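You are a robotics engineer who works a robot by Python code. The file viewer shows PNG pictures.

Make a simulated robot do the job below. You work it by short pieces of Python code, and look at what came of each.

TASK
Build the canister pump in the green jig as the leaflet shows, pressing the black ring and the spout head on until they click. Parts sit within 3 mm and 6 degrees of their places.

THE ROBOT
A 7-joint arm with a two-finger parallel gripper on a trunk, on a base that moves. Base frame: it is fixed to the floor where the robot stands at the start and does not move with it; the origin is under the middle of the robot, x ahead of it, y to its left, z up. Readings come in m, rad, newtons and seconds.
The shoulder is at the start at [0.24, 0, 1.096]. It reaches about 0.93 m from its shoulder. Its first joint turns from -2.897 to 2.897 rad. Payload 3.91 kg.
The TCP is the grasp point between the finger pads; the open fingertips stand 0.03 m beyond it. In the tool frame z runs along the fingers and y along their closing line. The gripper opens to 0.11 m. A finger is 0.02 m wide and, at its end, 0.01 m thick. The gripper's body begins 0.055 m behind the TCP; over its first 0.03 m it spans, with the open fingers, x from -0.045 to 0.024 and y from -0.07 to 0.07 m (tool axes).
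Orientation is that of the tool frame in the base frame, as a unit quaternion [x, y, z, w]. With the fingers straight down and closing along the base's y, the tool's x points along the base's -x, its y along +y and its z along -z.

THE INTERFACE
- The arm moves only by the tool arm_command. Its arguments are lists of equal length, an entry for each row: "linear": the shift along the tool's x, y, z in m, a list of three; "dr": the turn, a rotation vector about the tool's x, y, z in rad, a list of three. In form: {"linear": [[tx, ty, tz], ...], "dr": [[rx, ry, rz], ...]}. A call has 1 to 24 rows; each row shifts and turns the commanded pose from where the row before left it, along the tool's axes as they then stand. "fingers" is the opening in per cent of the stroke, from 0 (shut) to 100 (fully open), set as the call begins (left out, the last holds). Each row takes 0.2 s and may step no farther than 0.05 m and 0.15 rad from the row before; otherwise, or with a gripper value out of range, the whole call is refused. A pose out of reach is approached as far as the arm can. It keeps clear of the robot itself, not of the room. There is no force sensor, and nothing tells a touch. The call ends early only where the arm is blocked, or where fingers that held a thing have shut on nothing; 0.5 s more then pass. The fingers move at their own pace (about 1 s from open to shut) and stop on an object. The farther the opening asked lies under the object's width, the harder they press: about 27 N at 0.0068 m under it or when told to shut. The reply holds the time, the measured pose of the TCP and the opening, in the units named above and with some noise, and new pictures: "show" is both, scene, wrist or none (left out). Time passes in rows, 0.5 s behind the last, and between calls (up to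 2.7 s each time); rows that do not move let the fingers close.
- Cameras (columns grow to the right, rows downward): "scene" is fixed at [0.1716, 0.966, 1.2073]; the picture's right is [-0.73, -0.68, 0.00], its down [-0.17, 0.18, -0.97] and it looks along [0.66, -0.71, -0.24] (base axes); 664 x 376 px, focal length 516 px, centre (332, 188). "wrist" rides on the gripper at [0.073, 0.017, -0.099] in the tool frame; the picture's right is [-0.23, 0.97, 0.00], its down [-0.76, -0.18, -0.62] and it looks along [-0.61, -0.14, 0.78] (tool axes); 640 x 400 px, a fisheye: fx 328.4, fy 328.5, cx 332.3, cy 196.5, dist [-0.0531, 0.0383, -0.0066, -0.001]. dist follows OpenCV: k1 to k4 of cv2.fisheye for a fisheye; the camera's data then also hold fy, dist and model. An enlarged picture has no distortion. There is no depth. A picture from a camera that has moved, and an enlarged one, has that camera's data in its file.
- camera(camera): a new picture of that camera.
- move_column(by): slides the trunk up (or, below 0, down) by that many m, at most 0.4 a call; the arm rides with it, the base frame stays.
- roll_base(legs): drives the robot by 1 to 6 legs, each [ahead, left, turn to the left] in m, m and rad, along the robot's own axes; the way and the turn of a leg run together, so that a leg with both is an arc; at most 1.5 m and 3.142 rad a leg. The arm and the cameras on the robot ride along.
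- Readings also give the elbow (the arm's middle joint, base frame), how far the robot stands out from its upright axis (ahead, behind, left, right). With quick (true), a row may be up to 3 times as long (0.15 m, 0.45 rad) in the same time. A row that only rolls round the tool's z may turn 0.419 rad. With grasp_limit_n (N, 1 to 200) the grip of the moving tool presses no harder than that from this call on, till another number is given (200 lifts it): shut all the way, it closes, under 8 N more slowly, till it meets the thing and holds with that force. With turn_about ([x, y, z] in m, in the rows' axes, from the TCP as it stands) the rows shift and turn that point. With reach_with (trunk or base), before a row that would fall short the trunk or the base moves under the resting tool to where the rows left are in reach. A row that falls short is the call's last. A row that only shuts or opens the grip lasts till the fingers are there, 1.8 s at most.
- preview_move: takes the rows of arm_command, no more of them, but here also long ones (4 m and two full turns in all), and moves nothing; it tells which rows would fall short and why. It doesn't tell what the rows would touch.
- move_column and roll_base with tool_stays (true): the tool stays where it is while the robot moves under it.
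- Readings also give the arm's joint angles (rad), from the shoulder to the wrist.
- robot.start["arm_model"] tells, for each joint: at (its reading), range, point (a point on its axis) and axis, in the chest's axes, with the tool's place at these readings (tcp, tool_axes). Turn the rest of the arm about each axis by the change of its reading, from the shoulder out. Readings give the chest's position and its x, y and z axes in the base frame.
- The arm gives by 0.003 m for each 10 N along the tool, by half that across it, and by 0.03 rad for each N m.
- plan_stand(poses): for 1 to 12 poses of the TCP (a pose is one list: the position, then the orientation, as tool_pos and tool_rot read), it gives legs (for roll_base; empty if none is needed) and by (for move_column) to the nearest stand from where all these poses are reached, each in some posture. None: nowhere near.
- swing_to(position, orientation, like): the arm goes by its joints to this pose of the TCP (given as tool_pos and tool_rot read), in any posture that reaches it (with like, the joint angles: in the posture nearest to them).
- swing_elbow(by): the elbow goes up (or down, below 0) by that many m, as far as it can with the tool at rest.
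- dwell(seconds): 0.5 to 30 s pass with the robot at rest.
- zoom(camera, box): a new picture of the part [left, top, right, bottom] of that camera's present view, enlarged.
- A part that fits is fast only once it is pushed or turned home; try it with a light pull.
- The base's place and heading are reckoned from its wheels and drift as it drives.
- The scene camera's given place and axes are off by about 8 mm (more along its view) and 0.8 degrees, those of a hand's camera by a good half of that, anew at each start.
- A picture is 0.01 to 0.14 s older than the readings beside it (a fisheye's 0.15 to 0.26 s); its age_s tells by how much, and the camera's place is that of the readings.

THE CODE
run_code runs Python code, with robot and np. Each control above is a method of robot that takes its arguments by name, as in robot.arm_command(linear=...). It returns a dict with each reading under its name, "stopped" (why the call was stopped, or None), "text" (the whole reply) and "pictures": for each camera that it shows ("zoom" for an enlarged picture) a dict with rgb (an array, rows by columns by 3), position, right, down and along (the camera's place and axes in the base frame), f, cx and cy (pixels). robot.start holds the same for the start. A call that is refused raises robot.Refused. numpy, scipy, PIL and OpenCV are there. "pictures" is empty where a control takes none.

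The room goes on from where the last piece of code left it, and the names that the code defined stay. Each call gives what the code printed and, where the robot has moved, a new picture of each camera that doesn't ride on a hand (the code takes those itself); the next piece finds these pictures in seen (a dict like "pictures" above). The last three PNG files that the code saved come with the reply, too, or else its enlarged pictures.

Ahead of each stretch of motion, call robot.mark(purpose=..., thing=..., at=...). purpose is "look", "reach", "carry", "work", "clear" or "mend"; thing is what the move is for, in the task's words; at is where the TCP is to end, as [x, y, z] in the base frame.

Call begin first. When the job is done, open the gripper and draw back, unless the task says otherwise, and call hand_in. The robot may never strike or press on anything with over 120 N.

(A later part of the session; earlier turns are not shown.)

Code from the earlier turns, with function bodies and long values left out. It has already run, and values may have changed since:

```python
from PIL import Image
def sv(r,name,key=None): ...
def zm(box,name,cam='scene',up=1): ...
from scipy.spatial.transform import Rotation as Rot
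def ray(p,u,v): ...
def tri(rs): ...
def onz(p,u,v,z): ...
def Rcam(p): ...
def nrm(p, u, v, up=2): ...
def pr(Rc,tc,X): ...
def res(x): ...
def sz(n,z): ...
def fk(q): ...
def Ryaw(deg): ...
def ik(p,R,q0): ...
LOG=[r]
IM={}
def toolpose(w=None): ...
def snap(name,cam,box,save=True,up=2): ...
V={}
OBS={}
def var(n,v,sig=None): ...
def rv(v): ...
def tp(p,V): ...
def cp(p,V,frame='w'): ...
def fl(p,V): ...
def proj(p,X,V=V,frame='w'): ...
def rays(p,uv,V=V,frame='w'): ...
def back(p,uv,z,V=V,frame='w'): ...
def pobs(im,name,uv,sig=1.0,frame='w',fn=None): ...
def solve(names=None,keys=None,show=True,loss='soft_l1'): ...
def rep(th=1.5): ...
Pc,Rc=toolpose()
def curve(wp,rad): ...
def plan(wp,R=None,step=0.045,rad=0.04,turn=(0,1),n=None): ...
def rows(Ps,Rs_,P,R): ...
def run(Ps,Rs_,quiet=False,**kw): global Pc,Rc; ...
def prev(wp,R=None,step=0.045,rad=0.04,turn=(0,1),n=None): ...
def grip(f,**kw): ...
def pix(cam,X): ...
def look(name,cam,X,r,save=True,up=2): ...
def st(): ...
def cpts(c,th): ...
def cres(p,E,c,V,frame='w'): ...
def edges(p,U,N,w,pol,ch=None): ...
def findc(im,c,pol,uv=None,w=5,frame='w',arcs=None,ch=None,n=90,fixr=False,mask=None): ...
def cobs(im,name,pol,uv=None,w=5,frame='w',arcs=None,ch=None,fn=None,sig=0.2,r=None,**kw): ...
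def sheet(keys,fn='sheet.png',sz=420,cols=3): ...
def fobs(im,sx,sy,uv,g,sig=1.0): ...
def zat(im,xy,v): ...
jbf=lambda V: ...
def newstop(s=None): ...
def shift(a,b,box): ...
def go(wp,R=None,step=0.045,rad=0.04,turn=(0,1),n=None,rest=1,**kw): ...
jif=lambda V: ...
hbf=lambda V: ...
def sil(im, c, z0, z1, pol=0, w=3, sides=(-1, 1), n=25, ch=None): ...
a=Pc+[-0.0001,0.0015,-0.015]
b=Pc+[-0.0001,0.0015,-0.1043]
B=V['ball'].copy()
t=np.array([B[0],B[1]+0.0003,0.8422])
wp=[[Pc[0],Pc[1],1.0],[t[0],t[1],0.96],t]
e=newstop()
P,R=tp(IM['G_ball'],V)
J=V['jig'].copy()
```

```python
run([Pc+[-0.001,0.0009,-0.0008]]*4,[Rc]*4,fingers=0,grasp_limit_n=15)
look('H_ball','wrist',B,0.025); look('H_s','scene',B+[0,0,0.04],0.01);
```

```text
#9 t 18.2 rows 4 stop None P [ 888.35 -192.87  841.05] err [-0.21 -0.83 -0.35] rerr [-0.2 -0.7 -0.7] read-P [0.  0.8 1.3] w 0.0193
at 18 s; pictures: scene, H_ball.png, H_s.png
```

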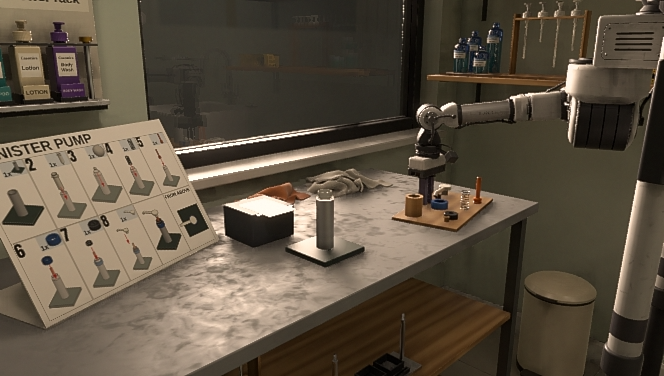

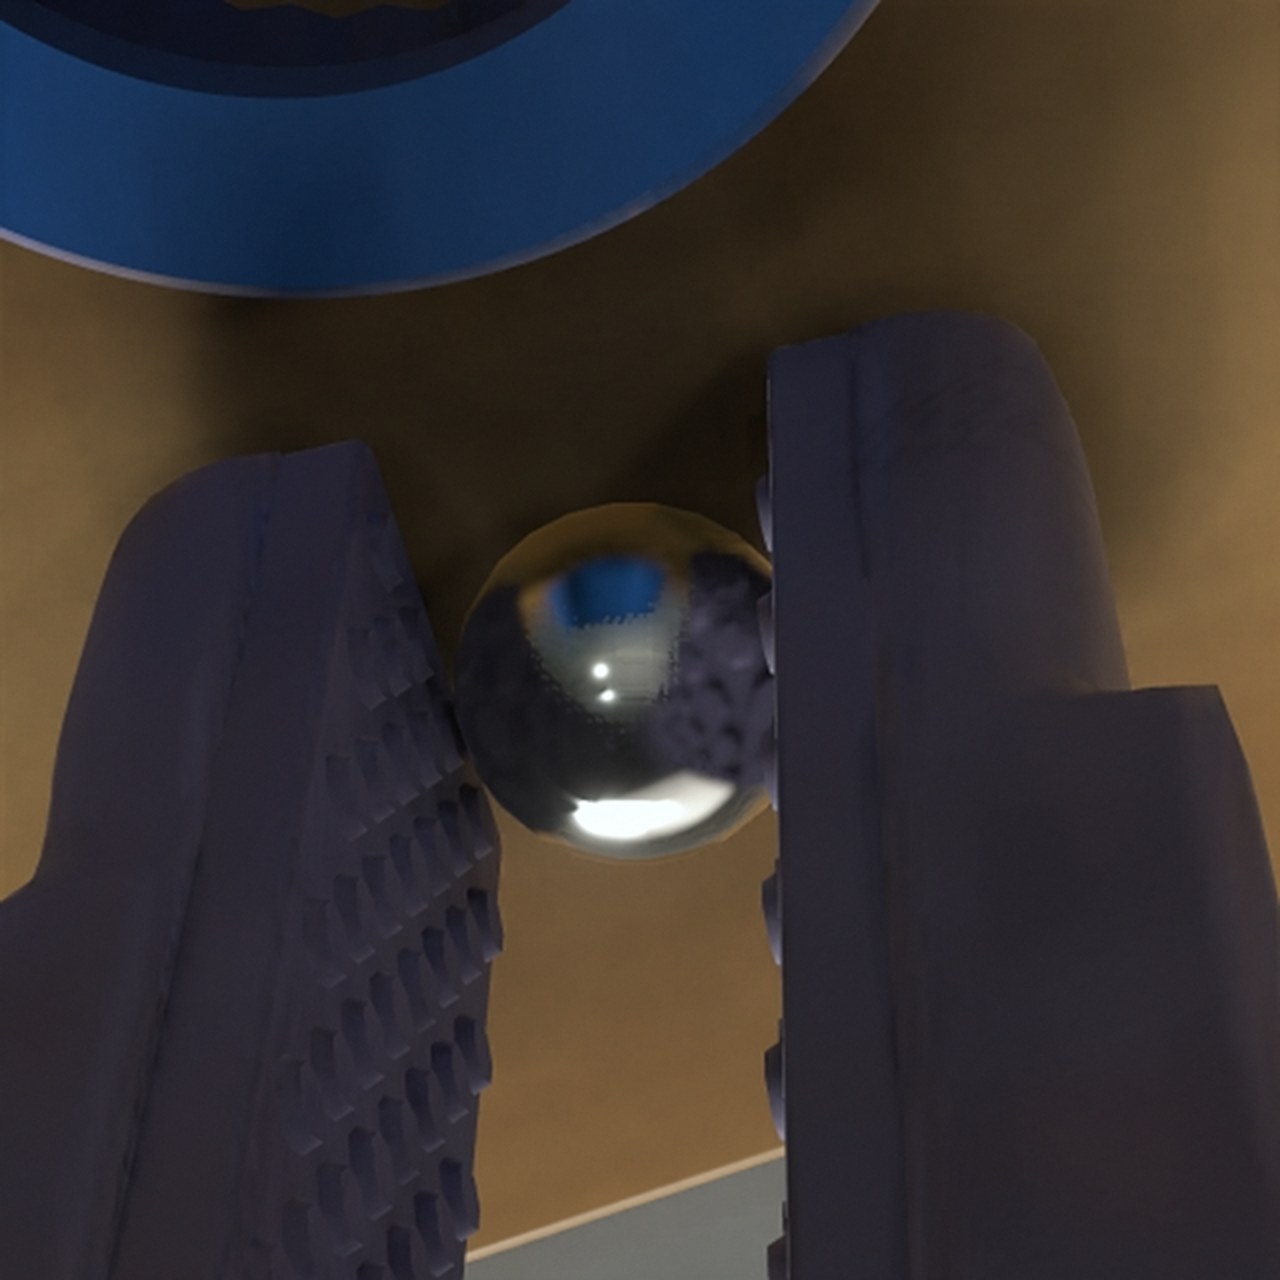

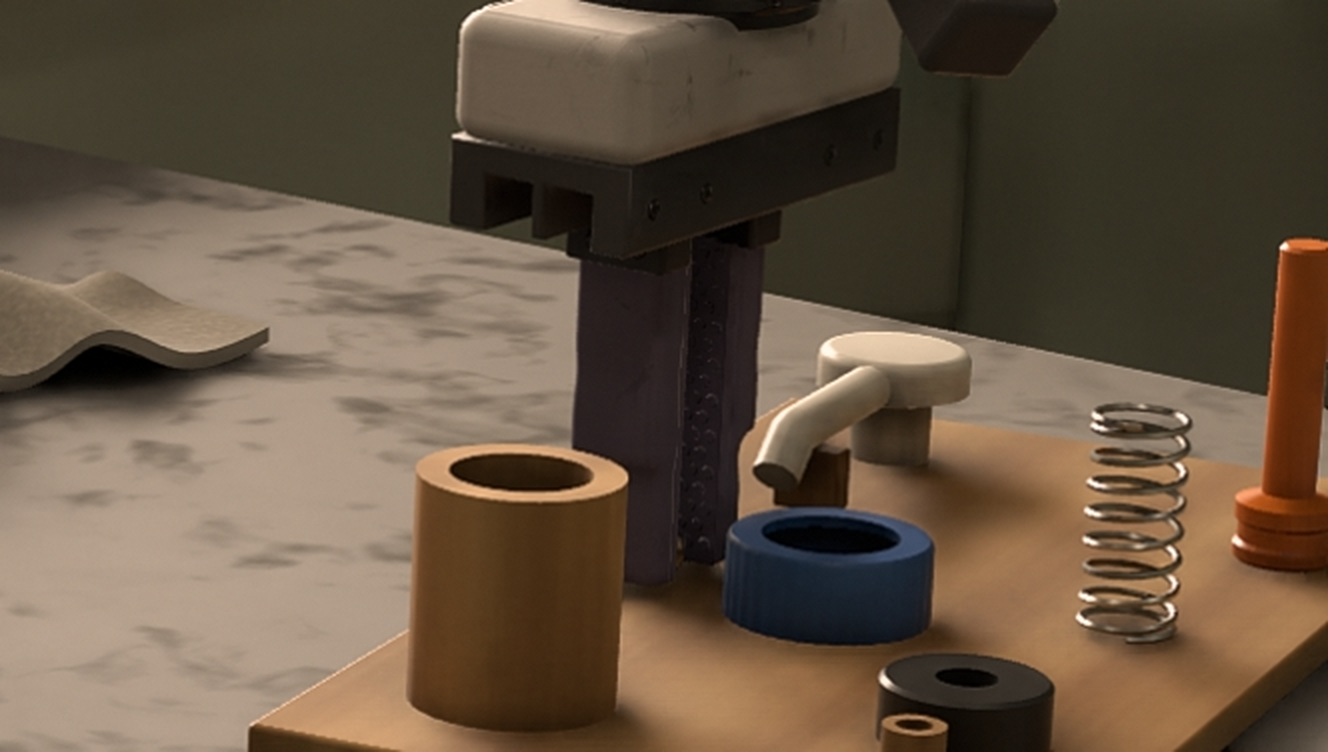

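```python
t=np.array([0.8670,0.2283,0.9675])
wp=[[Pc[0],Pc[1],0.98],[t[0],t[1],1.0],t]
prev(wp,Ryaw(-90),rad=[0.08,0.032],turn=(0.12,0.92))
robot.mark(purpose='carry',thing='steel ball',at=t.round(4).tolist())
go(wp,Ryaw(-90),rad=[0.08,0.032],turn=(0.12,0.92))
look('I_w','wrist',[J[0],J[1],0.932],0.028); look('I_s','scene',J[:3]+[0,0,0.06],0.01);
```

```text
17 every row is in reach
#10 t 22.4 rows 18 stop None P [868.36 227.9  969.41] err [ 1.36 -0.4   1.91] rerr [-4.4 -0.7  3.9] read-P [-0.3  1.8 -1.5] w 0.0125
at 22 s; pictures: scene, I_w.png, I_s.png
```

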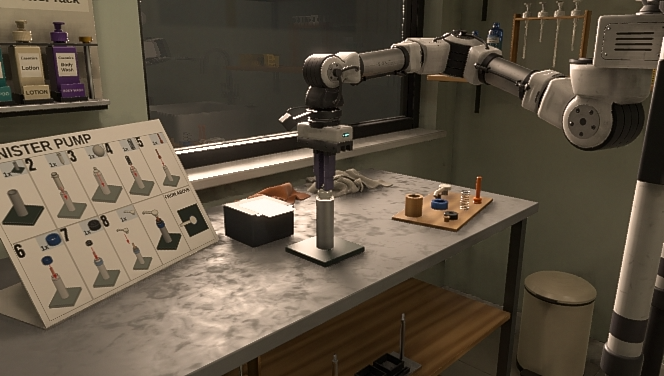

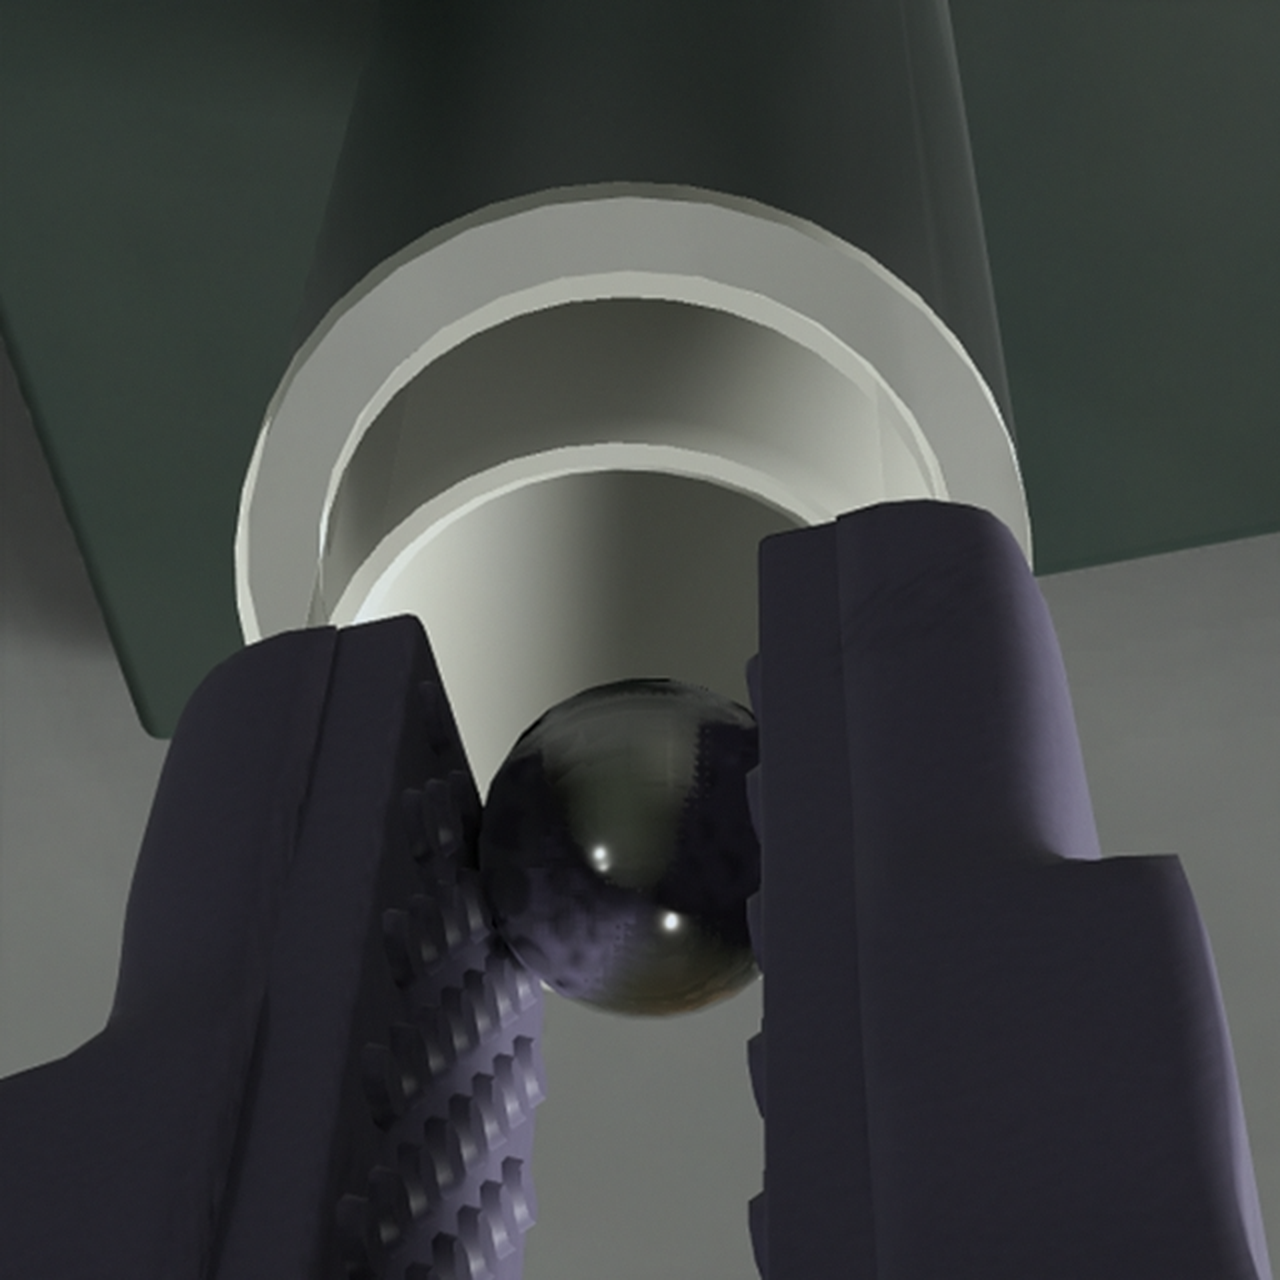

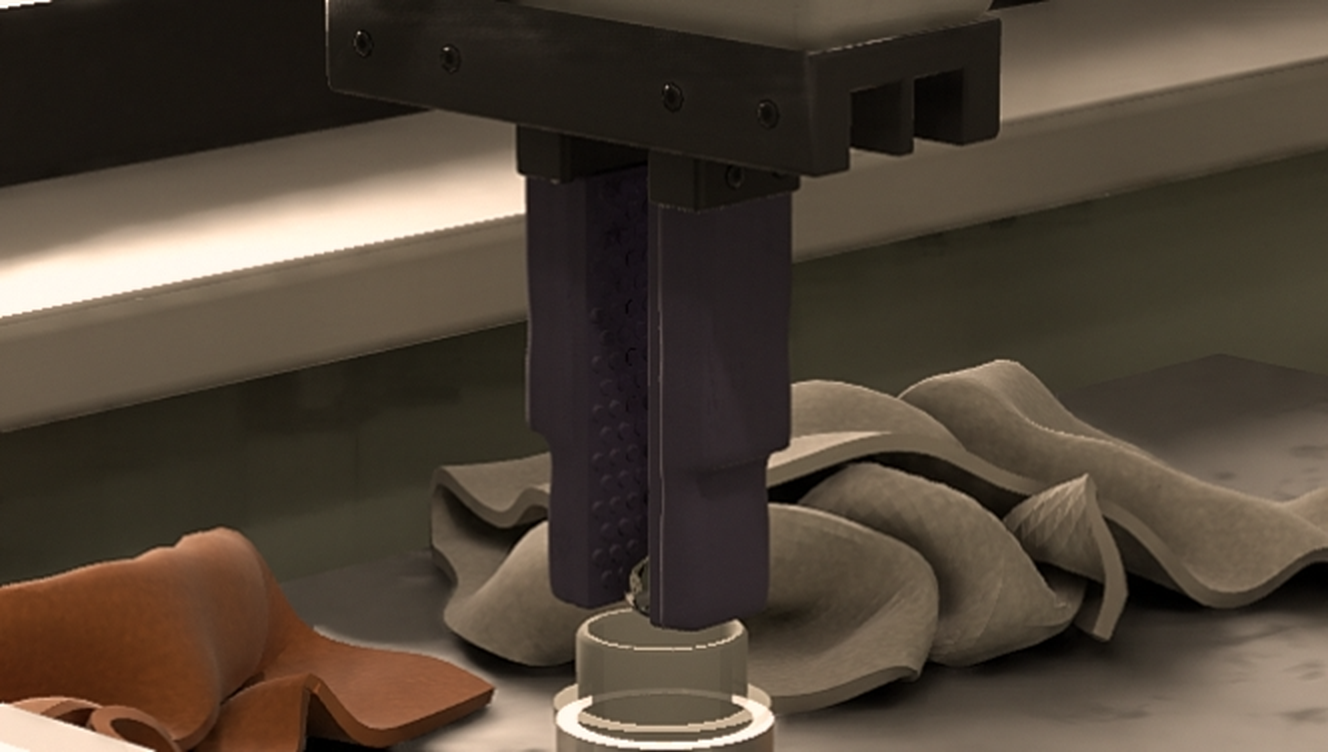

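```python
e=newstop()
for i,uv in enumerate([(363,43),(450,59),(673,96)]): pobs('I_s','t%d'%(i+1),uv,0.6,'t')
robot.mark(purpose='clear',thing='steel ball',at=[0.8675,0.2277,0.967])
run([Pc+[-0.0006,-0.0003,-0.0025]]*3,[Rc]*3,fingers=36)
look('K_w','wrist',[J[0],J[1],0.932],0.028); look('K_s','scene',J[:3]+[0,0,0.06],0.01); st();
```

```text
#11 t 23.1 rows 3 stop None P [869.   227.72 966.52] err [ 2.6  -0.28  1.52] rerr [-4.2  0.7  3.7] read-P [-2.   0.6 -1.3] w 0.0394
P [869.   227.72 966.52] err [ 2.6  -0.28  1.52] rerr [-4.2  0.7  3.7]
at 23 s; pictures: scene, K_w.png, K_s.png
```

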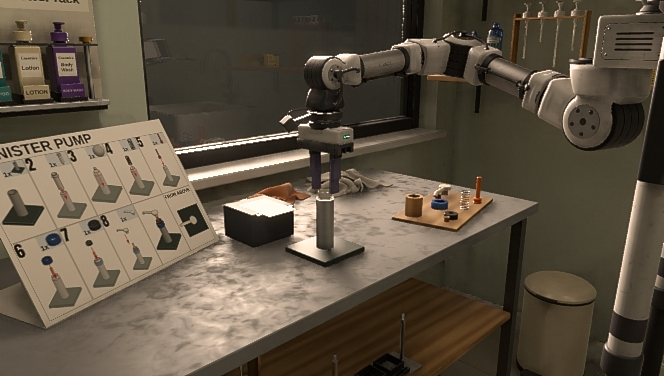

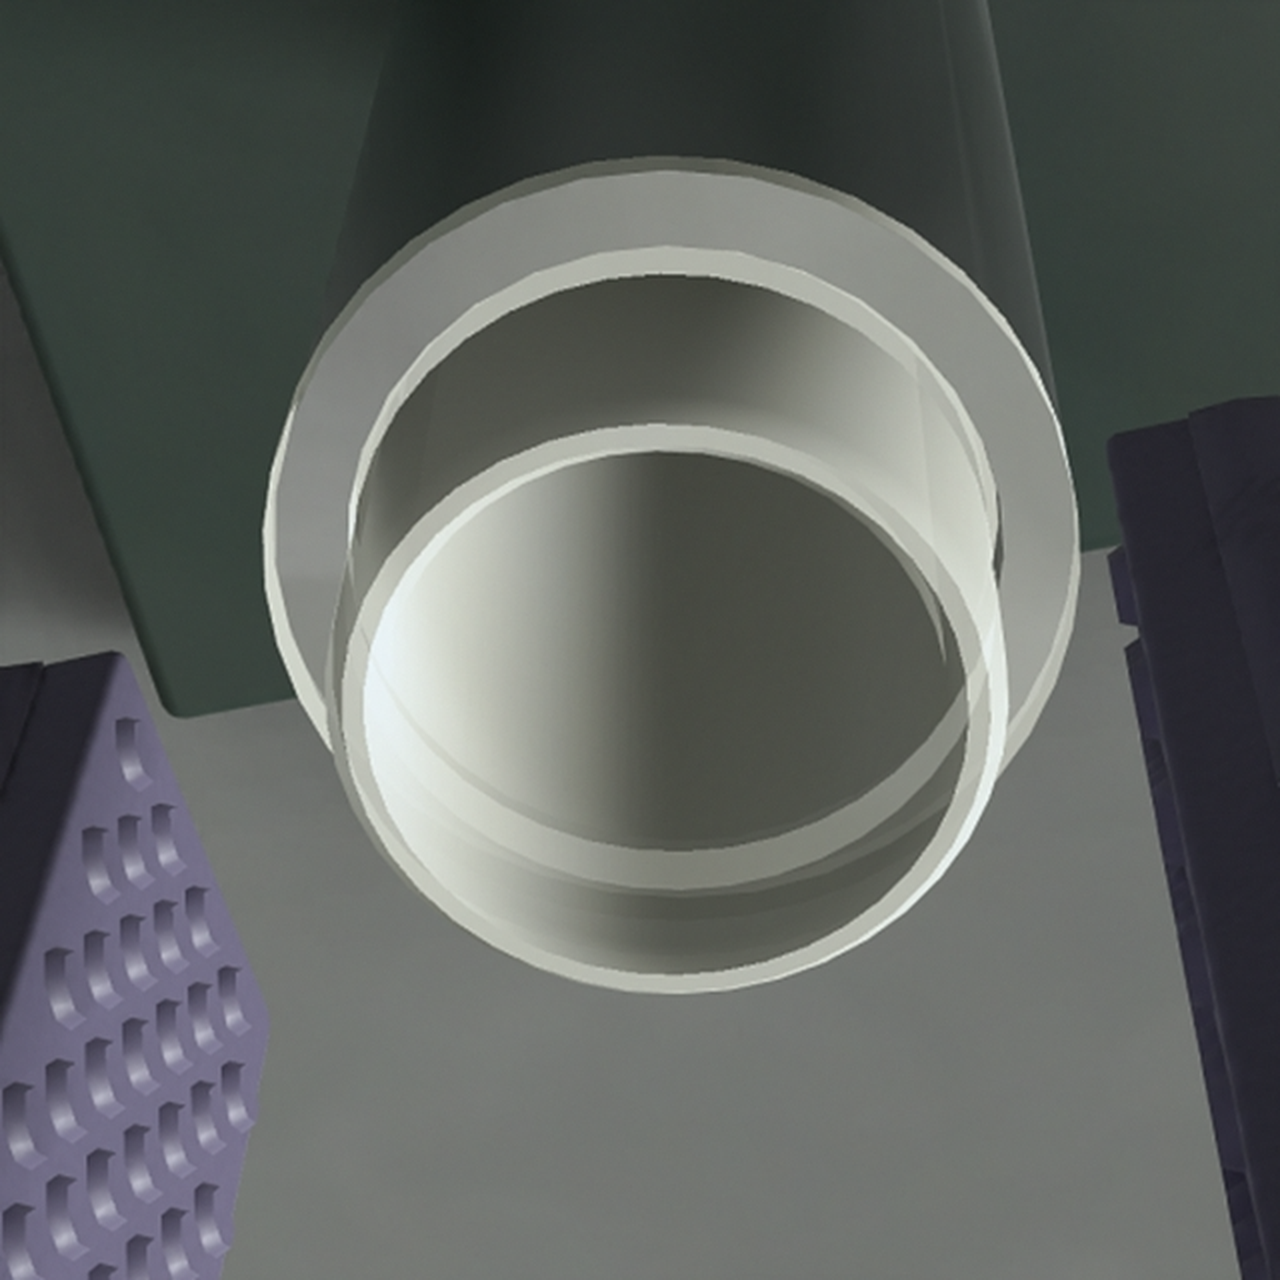

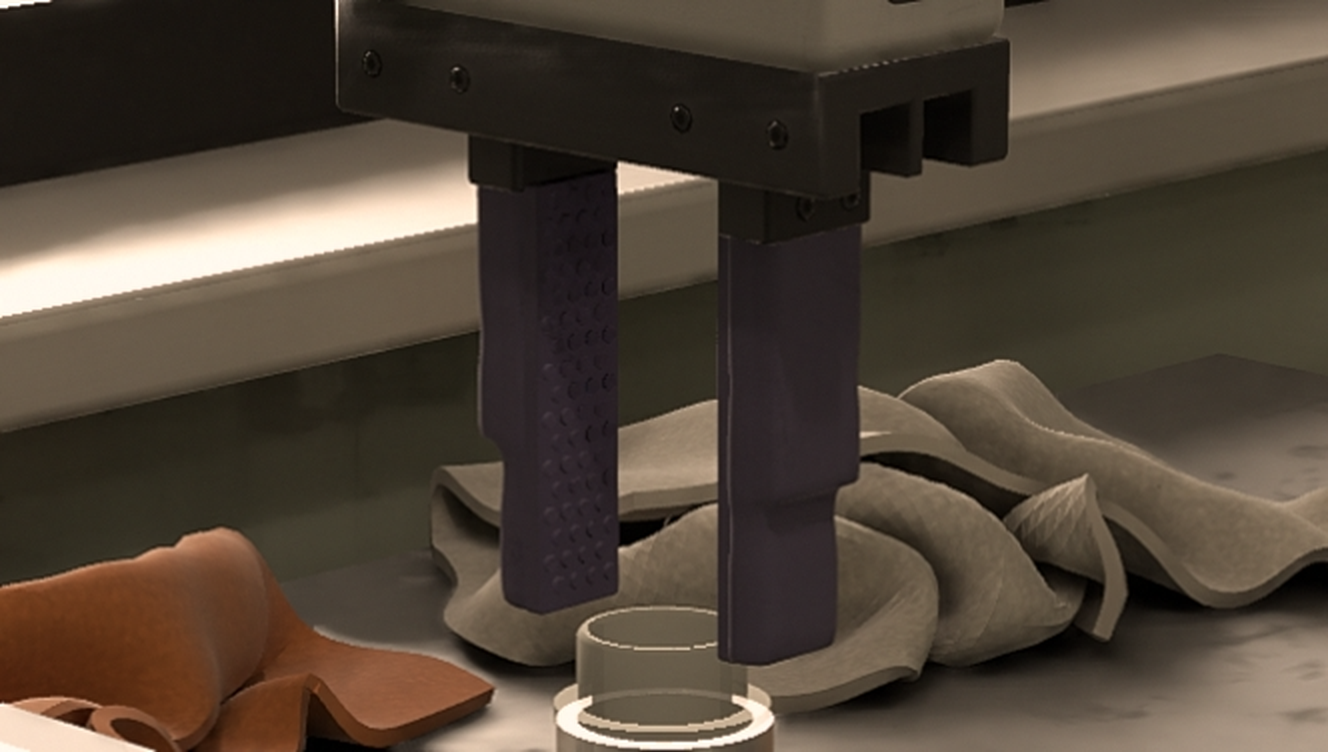

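```python
e=newstop()
for i,uv in enumerate([(372,63),(459,79),(682,118)]): pobs('K_s','t%d'%(i+1),uv,0.6,'t')
var('bj',[0.8676,0.2274,0.9346]); bjf=lambda V:np.r_[V['bj'],V['body'][3]]
cobs('K_w','bj',-1,(668,700),10,arcs=[(25,165),(225,315)],fn=bjf,sig=0.4)
pobs('G_j','bj',(662.5,339),0.4)
fobs('K_s',1,-1,(719,661),'gG');fobs('K_s',-1,1,(619,594),'gG')
var('cb',[0,0,0],0.001)
def cmdprior(s,sig=0.0008):
    r=LOG[s-1]; k='e%d'%s
    OBS[('cmd',s)]=lambda V:np.r_[(r['P']+V[k][:3]-r['Pc']-V['cb'])/sig,(r['P']+V[k][:3]-np.array(r['tool_pos']))/0.001]
for s in (2,4,5,6,8,10,11): cmdprior(s)
def stops():
    for k in V:
        if k[0]=='e' and k[1:].isdigit() and int(k[1:])>1:
            r=LOG[int(k[1:])-1]; print(k,'fit-cmd',((r['P']+V[k][:3]-r['Pc'])*1000).round(2),'read-cmd',((np.array(r['tool_pos'])-r['Pc'])*1000).round(1),'rot',(Rot.from_matrix(rv(V[k][3:])@r['R']@r['Rc'].T).as_rotvec()*1000).round(1))
solve(show=['sr','st','wr','wt','jig','bj','blue','cb','spring','pist','head','black','t1','t2','t3']); rep(); stops()
findc('K_w',np.r_[V['bj'],0.0127],1,None,5,arcs=[(225,315),(40,100)])
sheet([('K_w','bj')],sz=800,cols=1)
Image.fromarray(robot.camera(camera='wrist')['pictures']['wrist']['rgb']).resize((1280,800)).save('w.png')
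```

```text
bj K_w n 17 / 58 rms 0.37 [869.72 228.09 934.6   13.9 ]
cost 77.3
  sr [ 7.39 13.42 -5.86] +- [0.89 1.15 1.32]
  st [-6.05  5.4   8.45] +- [1.99 1.26 1.2 ]
  wr [2.42 8.98 4.15] +- [1.27 1.36 1.26]
  wt [-5.76  2.78  9.95] +- [0.24 0.18 0.27]
  black [ 778.49 -136.64  822.58    6.45] +- [0.35 0.36 0.38 0.04]
  blue [ 845.05 -192.82  827.7    15.13] +- [0.36 0.37 0.4  0.03]
  spring [ 790.92 -227.53  857.67] +- [0.49 0.66 0.62]
  pist [ 791.64 -301.08  883.2 ] +- [0.48 0.76 0.54]
  head [ 901.7  -314.56  836.85] +- [0.88 1.35 0.9 ]
  jig [867.67 227.55 919.26  18.46] +- [0.41 0.42 0.37 0.04]
  t1 [ 23.26  46.14 -64.31] +- [0.19 0.18 0.24]
  t2 [ 23.29  25.39 -64.21] +- [0.18 0.18 0.23]
  t3 [ 23.28 -25.15 -64.27] +- [0.19 0.21 0.23]
  bj [868.04 228.25 934.98] +- [0.45 0.45 0.39]
  cb [ 0.68 -0.54  0.51] +- [0.38 0.37 0.37]
('O_all', 'f-11') 1.53 [-0.3 -2.1]
('G_j', 'bj') 1.8 [-2.2  1.2]
e2 fit-cmd [0.04 0.   0.67] read-cmd [0.  0.1 1. ] rot [-0.3  3.5 -0.9]
e4 fit-cmd [-0.13 -0.43  0.3 ] read-cmd [-1.  -0.1  1.7] rot [-0.2  2.8  1.3]
e5 fit-cmd [ 0.62 -1.05 -0.46] read-cmd [ 1.3 -0.7  0.1] rot [-0.3  2.7 -0.8]
e6 fit-cmd [ 1.15 -0.9   0.84] read-cmd [1.7 0.2 1.5] rot [-3.   2.9 -0.2]
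e8 fit-cmd [ 1.35 -1.23  0.33] read-cmd [-0.4 -0.3 -0.6] rot [ 0.1 -0.1 -0.2]
e10 fit-cmd [1.38 0.14 1.53] read-cmd [1.1 1.4 0.4] rot [-4.4 -0.2  4. ]
e11 fit-cmd [ 0.76 -0.68  0.72] read-cmd [0.6 0.3 0.2] rot [-5.9  1.3  3.8]
K_w n 8 / 38 rms 0.21 [868.12 228.33 934.98  12.86]
at 23 s; pictures: sheet.png, w.png
```

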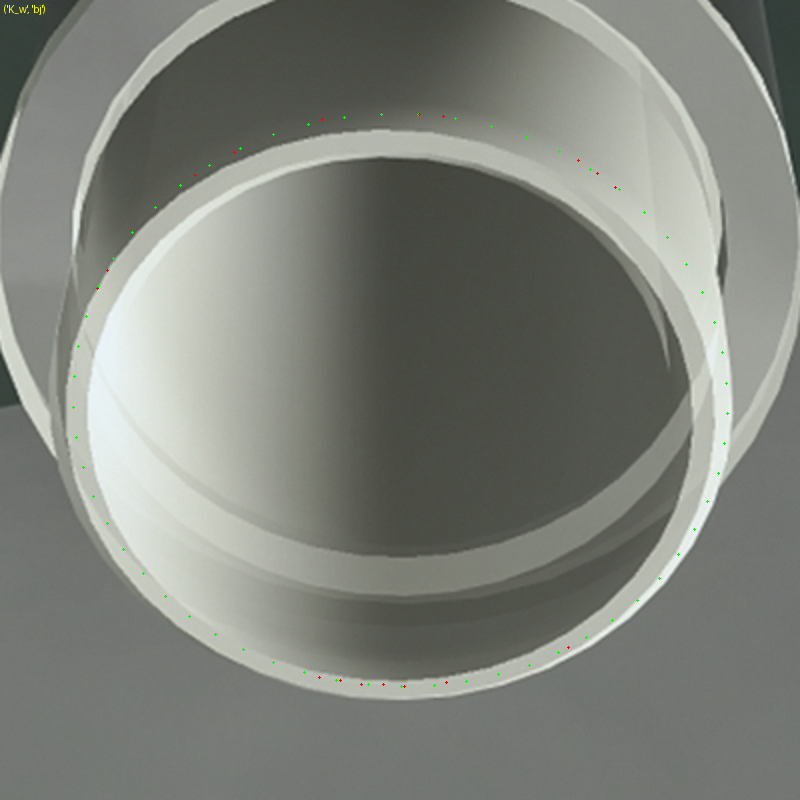

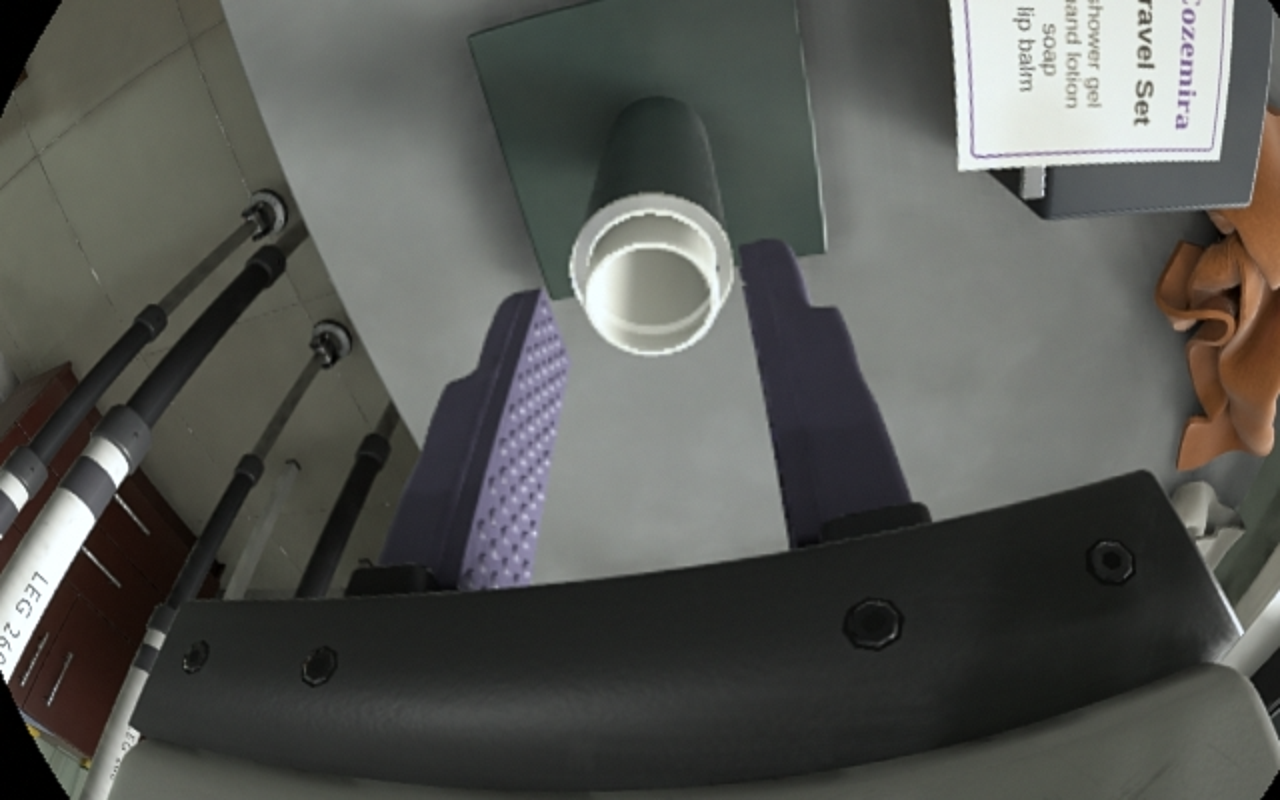

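```python
_findc=findc
def findc(im,c,pol,uv=None,w=5,frame='w',*a,**k):
    p=IM[im]; c=np.array(c,float)
    if uv is not None:
        u=np.array(uv)/2
        for _ in range(3):
            c[:2]=back(p,u,c[2],V,frame)[0,:2]; U=proj(p,cpts(c,np.linspace(0,6.283,90)),V,frame); u=u+np.array(uv)/2-(U.min(0)+U.max(0))/2
    return _findc(im,c,pol,None,w,frame,*a,**k)
cobs('K_w','bj',-1,(666,708),6,arcs=[(25,175),(235,300)],fn=bjf,sig=0.4)
solve(show=['sr','st','wr','wt','jig','bj','blue','cb','spring','pist','head','black','body']); rep(); stops()
findc('K_w',np.r_[V['bj'],0.0128],1,None,3,arcs=[(255,355)])
sheet([('K_w','bj')],sz=800,cols=1)
p_=V['pist']; sil('S_tray',[p_[0],p_[1],0.006],0.835,0.878); sil('S_tray',[p_[0],p_[1],0.0115],0.819,0.822,n=6)
print('piston bottom',zat('S_tray',p_,458),'spring bottom',zat('S_tray',V['spring'],529),'top',zat('S_tray',V['spring'],319))
print('blue bottom',zat('S_tray',V['blue'],517),'black bottom',zat('S_tray',V['black'],642),'head bottom',zat('S_tray',V['head'],359),'disc bottom',zat('S_tray',V['head'],289))
```

```text
bj K_w n 46 / 55 rms 0.28 [867.53 227.63 934.98  13.82]
cost 71.4
  sr [ 7.18 14.36 -5.66] +- [0.89 1.1  1.31]
  st [-5.73  4.88  8.82] +- [1.96 1.25 1.18]
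  wr [2.33 9.98 3.91] +- [1.26 1.31 1.25]
  wt [-5.86  2.76  9.89] +- [0.23 0.18 0.27]
  black [ 778.41 -136.65  822.77    6.44] +- [0.34 0.36 0.37 0.04]
  blue [ 844.95 -192.78  827.84   15.12] +- [0.35 0.37 0.4  0.03]
  spring [ 790.88 -227.48  857.85] +- [0.49 0.66 0.62]
  body [861.93 -94.64 924.87  13.79] +- [0.31 0.3  0.37 0.03]
  pist [ 791.63 -300.97  883.39] +- [0.48 0.75 0.53]
  head [ 901.59 -314.42  836.97] +- [0.87 1.35 0.9 ]
  jig [867.49 227.51 919.29  18.45] +- [0.41 0.42 0.37 0.04]
  bj [867.69 227.97 935.11] +- [0.44 0.43 0.38]
  cb [ 0.67 -0.54  0.48] +- [0.38 0.37 0.37]
e2 fit-cmd [ 0.07 -0.01  0.68] read-cmd [0.  0.1 1. ] rot [-0.4  3.4 -0.9]
e4 fit-cmd [-0.15 -0.46  0.32] read-cmd [-1.  -0.1  1.7] rot [-0.3  2.7  1.3]
e5 fit-cmd [ 0.6  -1.11 -0.55] read-cmd [ 1.3 -0.7  0.1] rot [-0.4  2.7 -0.8]
e6 fit-cmd [ 1.06 -1.    0.79] read-cmd [1.7 0.2 1.5] rot [-3.   2.8 -0.2]
e8 fit-cmd [ 1.26 -1.19  0.38] read-cmd [-0.4 -0.3 -0.6] rot [ 0.2 -0.3 -0.3]
e10 fit-cmd [1.4  0.18 1.44] read-cmd [1.1 1.4 0.4] rot [-4.5 -0.1  4. ]
e11 fit-cmd [ 0.87 -0.54  0.57] read-cmd [0.6 0.3 0.2] rot [-4.9  1.   3.8]
K_w n 25 / 25 rms 0.17 [867.6  228.09 935.11  12.8 ]
S_tray z 0.835-0.878 lat 0.21 r 6.10 -5.88(0.27,25) 6.31(0.11,25) l [-0.8973 -0.4415]
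S_tray z 0.819-0.822 lat 0.31 r 11.33 -11.02(0.14,6) 11.65(0.11,6) l [-0.8973 -0.4415]
piston bottom 0.8109270036811075 spring bottom 0.8107756109934904 top 0.8584897682866192
blue bottom 0.8097246760687907 black bottom 0.8094376989104418 head bottom 0.8100856669859834 disc bottom 0.8275319723028484
at 23 s; pictures: sheet.png
```

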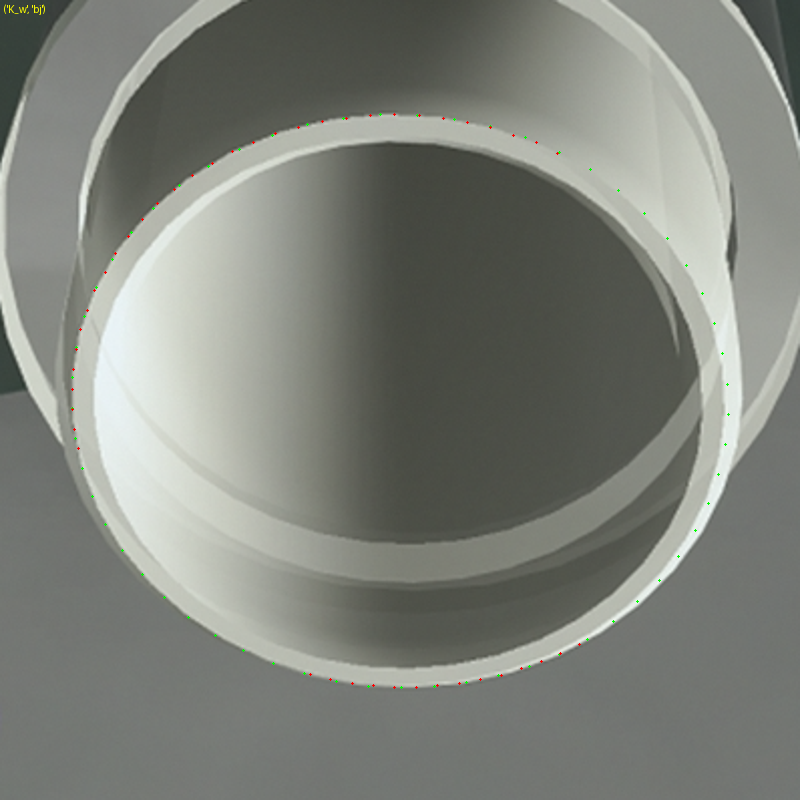

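```python
CB=np.array([0.0006,-0.0007,0.0004])
Sp=V['spring'].copy(); t=np.array([Sp[0],Sp[1],0.874])-CB
wp=[[Pc[0],Pc[1],0.995],[t[0],t[1],0.975],t]
prev(wp,rad=[0.02,0.065])
robot.mark(purpose='reach',thing='spring',at=t.round(4).tolist())
go(wp,rad=[0.02,0.065],rest=2)
look('L_w','wrist',[Sp,Sp-[0,0,0.048]],0.02); look('L_s','scene',Sp+[0,0,0.02],0.01); look('L_blue','wrist',V['blue'][:3],0.025,save=False); look('L_head','wrist',V['head'],0.04,save=False);look('L_black','wrist',V['black'][:3],0.025,save=False)
Image.fromarray(robot.camera(camera='wrist')['pictures']['wrist']['rgb']).resize((1280,800)).save('w.png')
```

```text
16 every row is in reach
#12 t 26.9 rows 18 stop None P [ 791.11 -228.41  873.14] err [ 0.83 -1.63 -0.46] rerr [-4.6 -0.1  2.8] read-P [-1.4  1.9 -0.8] w 0.0394
at 27 s; pictures: scene, L_w.png, L_s.png, w.png
```

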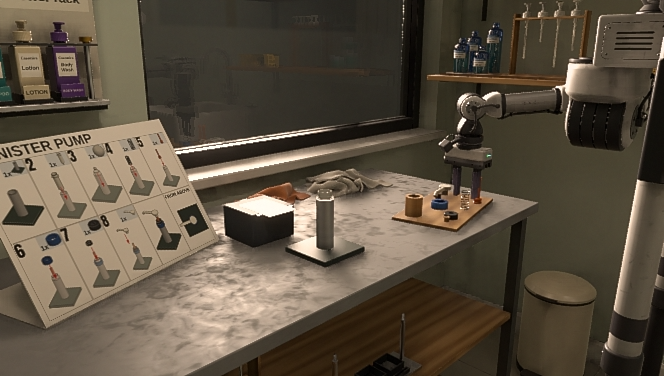

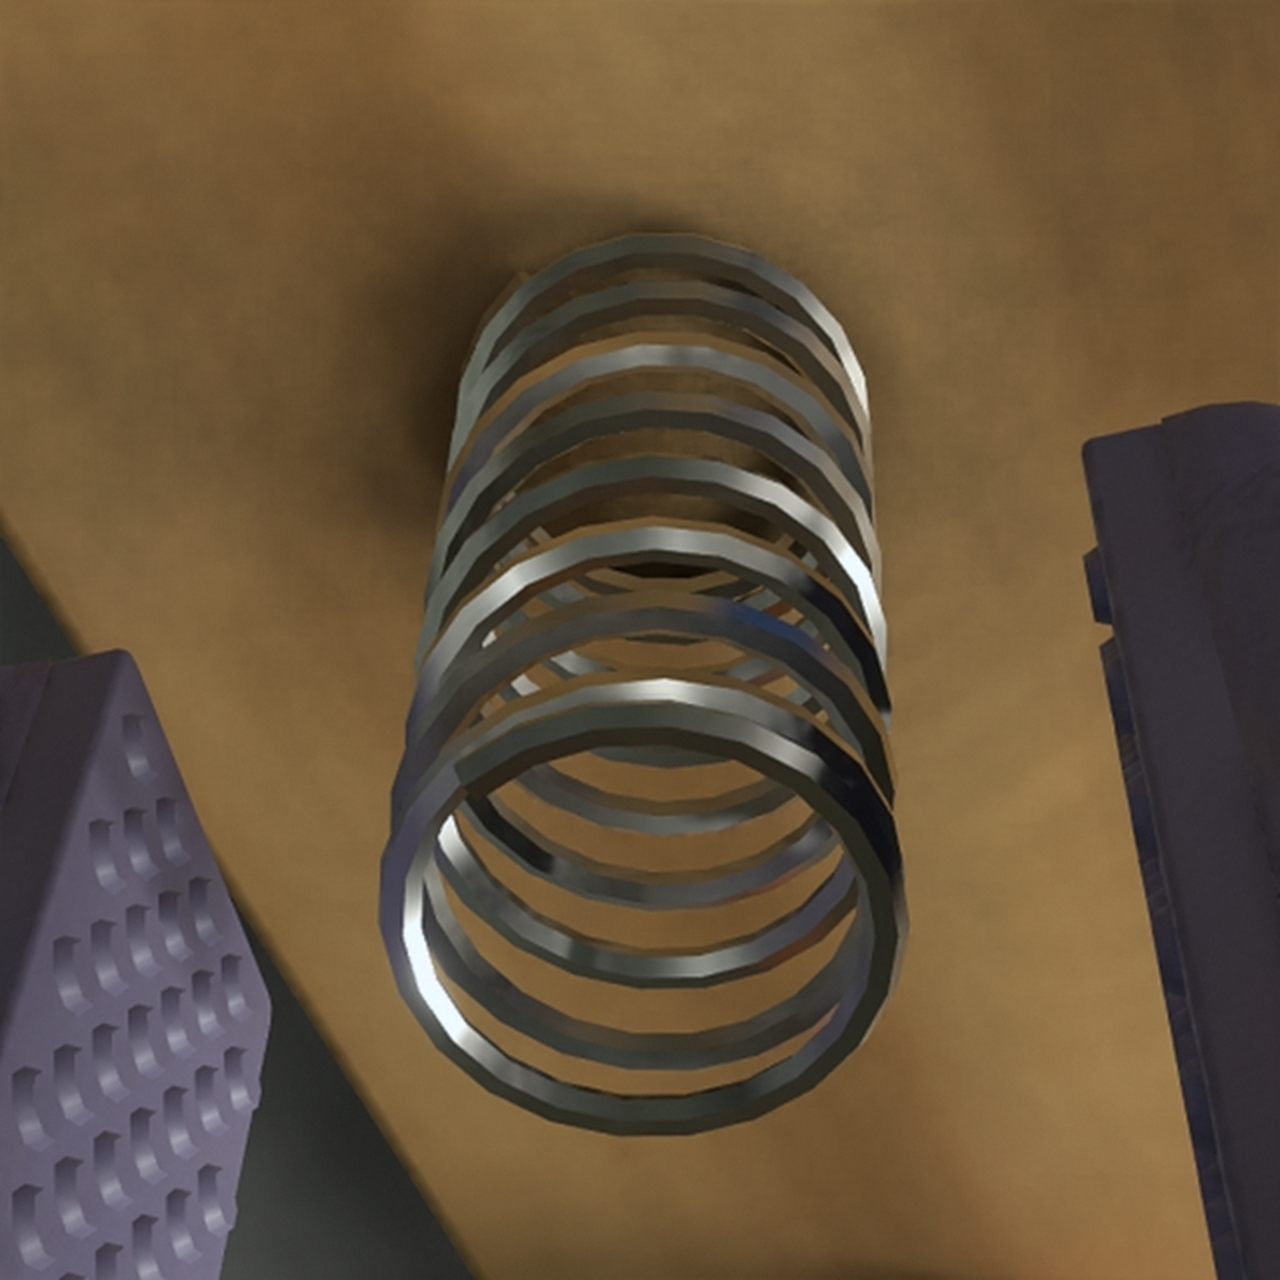

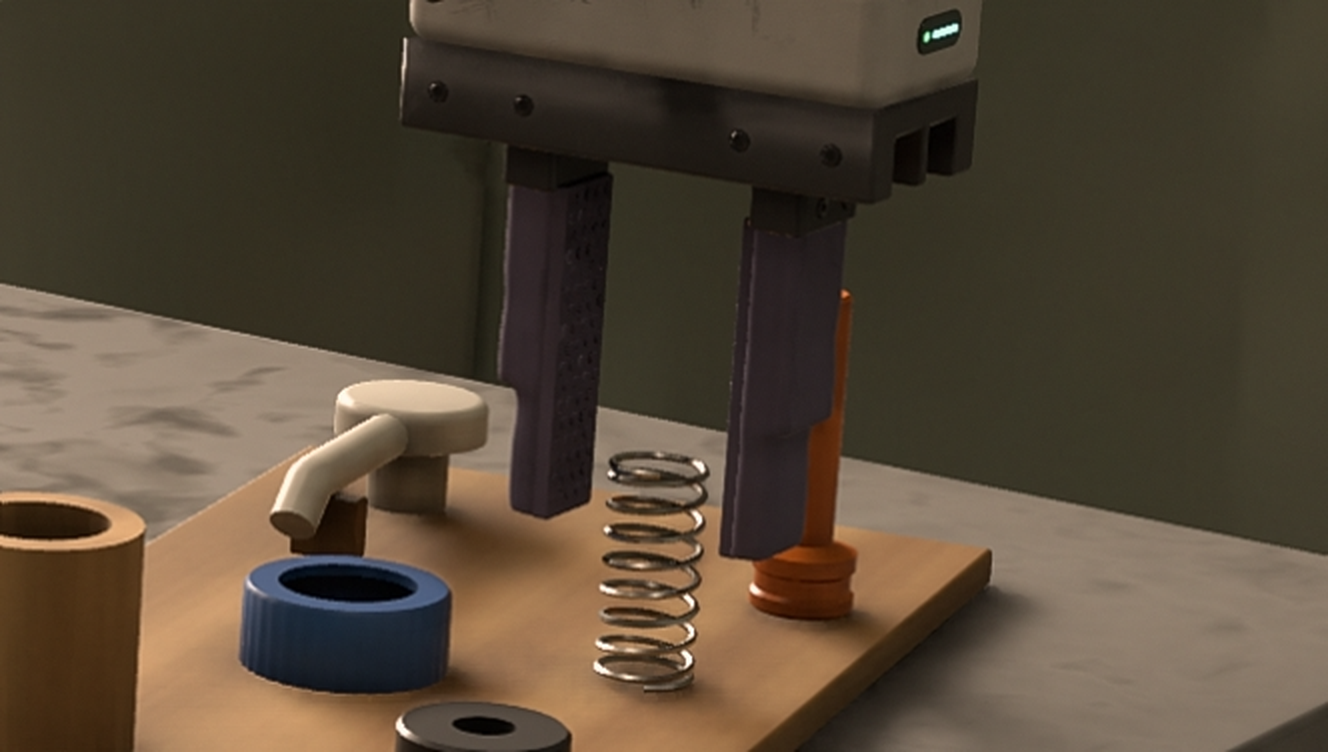

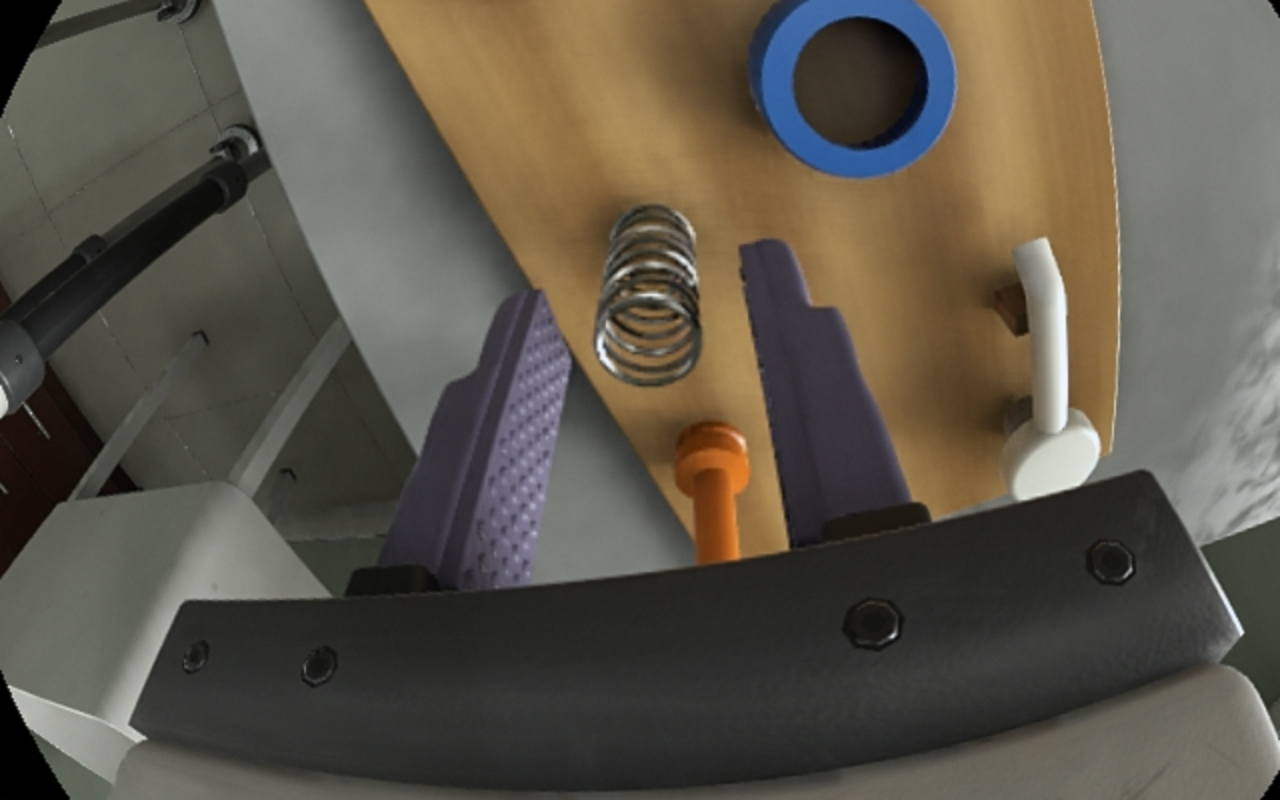

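```python
def bolts(im,l):
    for i,uv in enumerate(l): pobs(im,'t%d'%(i+1),uv,0.6,'t')
e=newstop(); cmdprior(len(LOG)); bolts('L_s',[(437,91),(523,105),(739,140)])
cobs('L_blue','blue',1,None,10,ch=[0,0,1],sig=0.4)
pobs('L_w','spring',(645,922),2.5)
solve(show=['sr','st','wr','wt','jig','bj','blue','cb','spring','pist','head','black']); rep(); stops()
P,R=tp(IM['L_w'],V); print('spring in tool',R.T@(V['spring']-P)*1000)
look('L_pist','wrist',[V['pist']-[0,0,0.07],V['pist']-[0,0,0.03]],0.015,save=False)
p_=V['pist']; sil('L_pist',[p_[0],p_[1],0.006],0.83,0.85,w=6,pol=-1,ch=[0.7,0,-0.7]); sil('S_tray',[p_[0],p_[1],0.006],0.835,0.878)
sheet([('L_blue','blue')])
Image.fromarray(IM['L_head']['rgb']).resize((1280,1280),Image.LANCZOS).save('L_head.png')
```

```text
blue L_blue n 87 / 90 rms 0.1 [ 844.83 -193.59  827.84   15.08]
cost 75.2
  sr [ 7.35 14.33 -5.9 ] +- [0.8  1.03 1.23]
  st [-5.77  5.24  8.96] +- [1.89 1.12 1.09]
  wr [2.38 9.98 4.07] +- [1.1  1.25 1.2 ]
  wt [-5.84  2.78  9.84] +- [0.22 0.17 0.24]
  black [ 778.3  -136.7   822.62    6.44] +- [0.3  0.32 0.34 0.04]
  blue [ 844.86 -192.87  827.69   15.13] +- [0.3  0.32 0.35 0.02]
  spring [ 790.98 -227.8   857.48] +- [0.35 0.47 0.54]
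  pist [ 791.51 -301.13  883.23] +- [0.42 0.7  0.49]
  head [ 901.52 -314.6   836.78] +- [0.83 1.31 0.87]
  jig [867.47 227.55 919.24  18.45] +- [0.4  0.41 0.36 0.04]
  bj [867.7  227.97 935.06] +- [0.44 0.43 0.38]
  cb [ 0.65 -0.59  0.33] +- [0.35 0.35 0.35]
e2 fit-cmd [-0.01 -0.07  0.57] read-cmd [0.  0.1 1. ] rot [-0.3  3.4 -0.9]
e4 fit-cmd [-0.23 -0.49  0.22] read-cmd [-1.  -0.1  1.7] rot [-0.3  2.6  1.3]
e5 fit-cmd [ 0.58 -1.08 -0.58] read-cmd [ 1.3 -0.7  0.1] rot [-0.3  2.7 -0.8]
e6 fit-cmd [ 1.07 -0.99  0.72] read-cmd [1.7 0.2 1.5] rot [-3.   2.8 -0.2]
e8 fit-cmd [ 1.18 -1.29  0.23] read-cmd [-0.4 -0.3 -0.6] rot [ 0.2 -0.3 -0.2]
e10 fit-cmd [1.39 0.16 1.38] read-cmd [1.1 1.4 0.4] rot [-4.5 -0.1  4. ]
e11 fit-cmd [ 0.87 -0.55  0.5 ] read-cmd [0.6 0.3 0.2] rot [-4.8  0.8  3.9]
e12 fit-cmd [ 0.71 -0.79 -0.11] read-cmd [-0.6  0.3 -1.3] rot [-4.6  0.2  2.6]
spring in tool [-0.158  -0.0116 16.0169]
numpy/_core/fromnumeric.py:3860: RuntimeWarning: Mean of empty slice.
  return _methods._mean(a, axis=axis, dtype=dtype,
numpy/_core/_methods.py:144: RuntimeWarning: invalid value encountered in scalar divide
  ret = ret.dtype.type(ret / rcount)
numpy/_core/_methods.py:222: RuntimeWarning: Degrees of freedom <= 0 for slice
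  ret = _var(a, axis=axis, dtype=dtype, out=out, ddof=ddof,
numpy/_core/_methods.py:180: RuntimeWarning: invalid value encountered in divide
  arrmean = um.true_divide(arrmean, div, out=arrmean,
numpy/_core/_methods.py:214: RuntimeWarning: invalid value encountered in scalar divide
  ret = ret.dtype.type(ret / rcount)
L_pist z 0.830-0.850 lat nan r nan nan(nan,0) 5.97(0.03,19) l [-0.991   0.1341]
S_tray z 0.835-0.878 lat 0.21 r 6.10 -5.89(0.28,25) 6.31(0.12,25) l [-0.8974 -0.4413]
at 27 s; pictures: sheet.png, L_head.png
```

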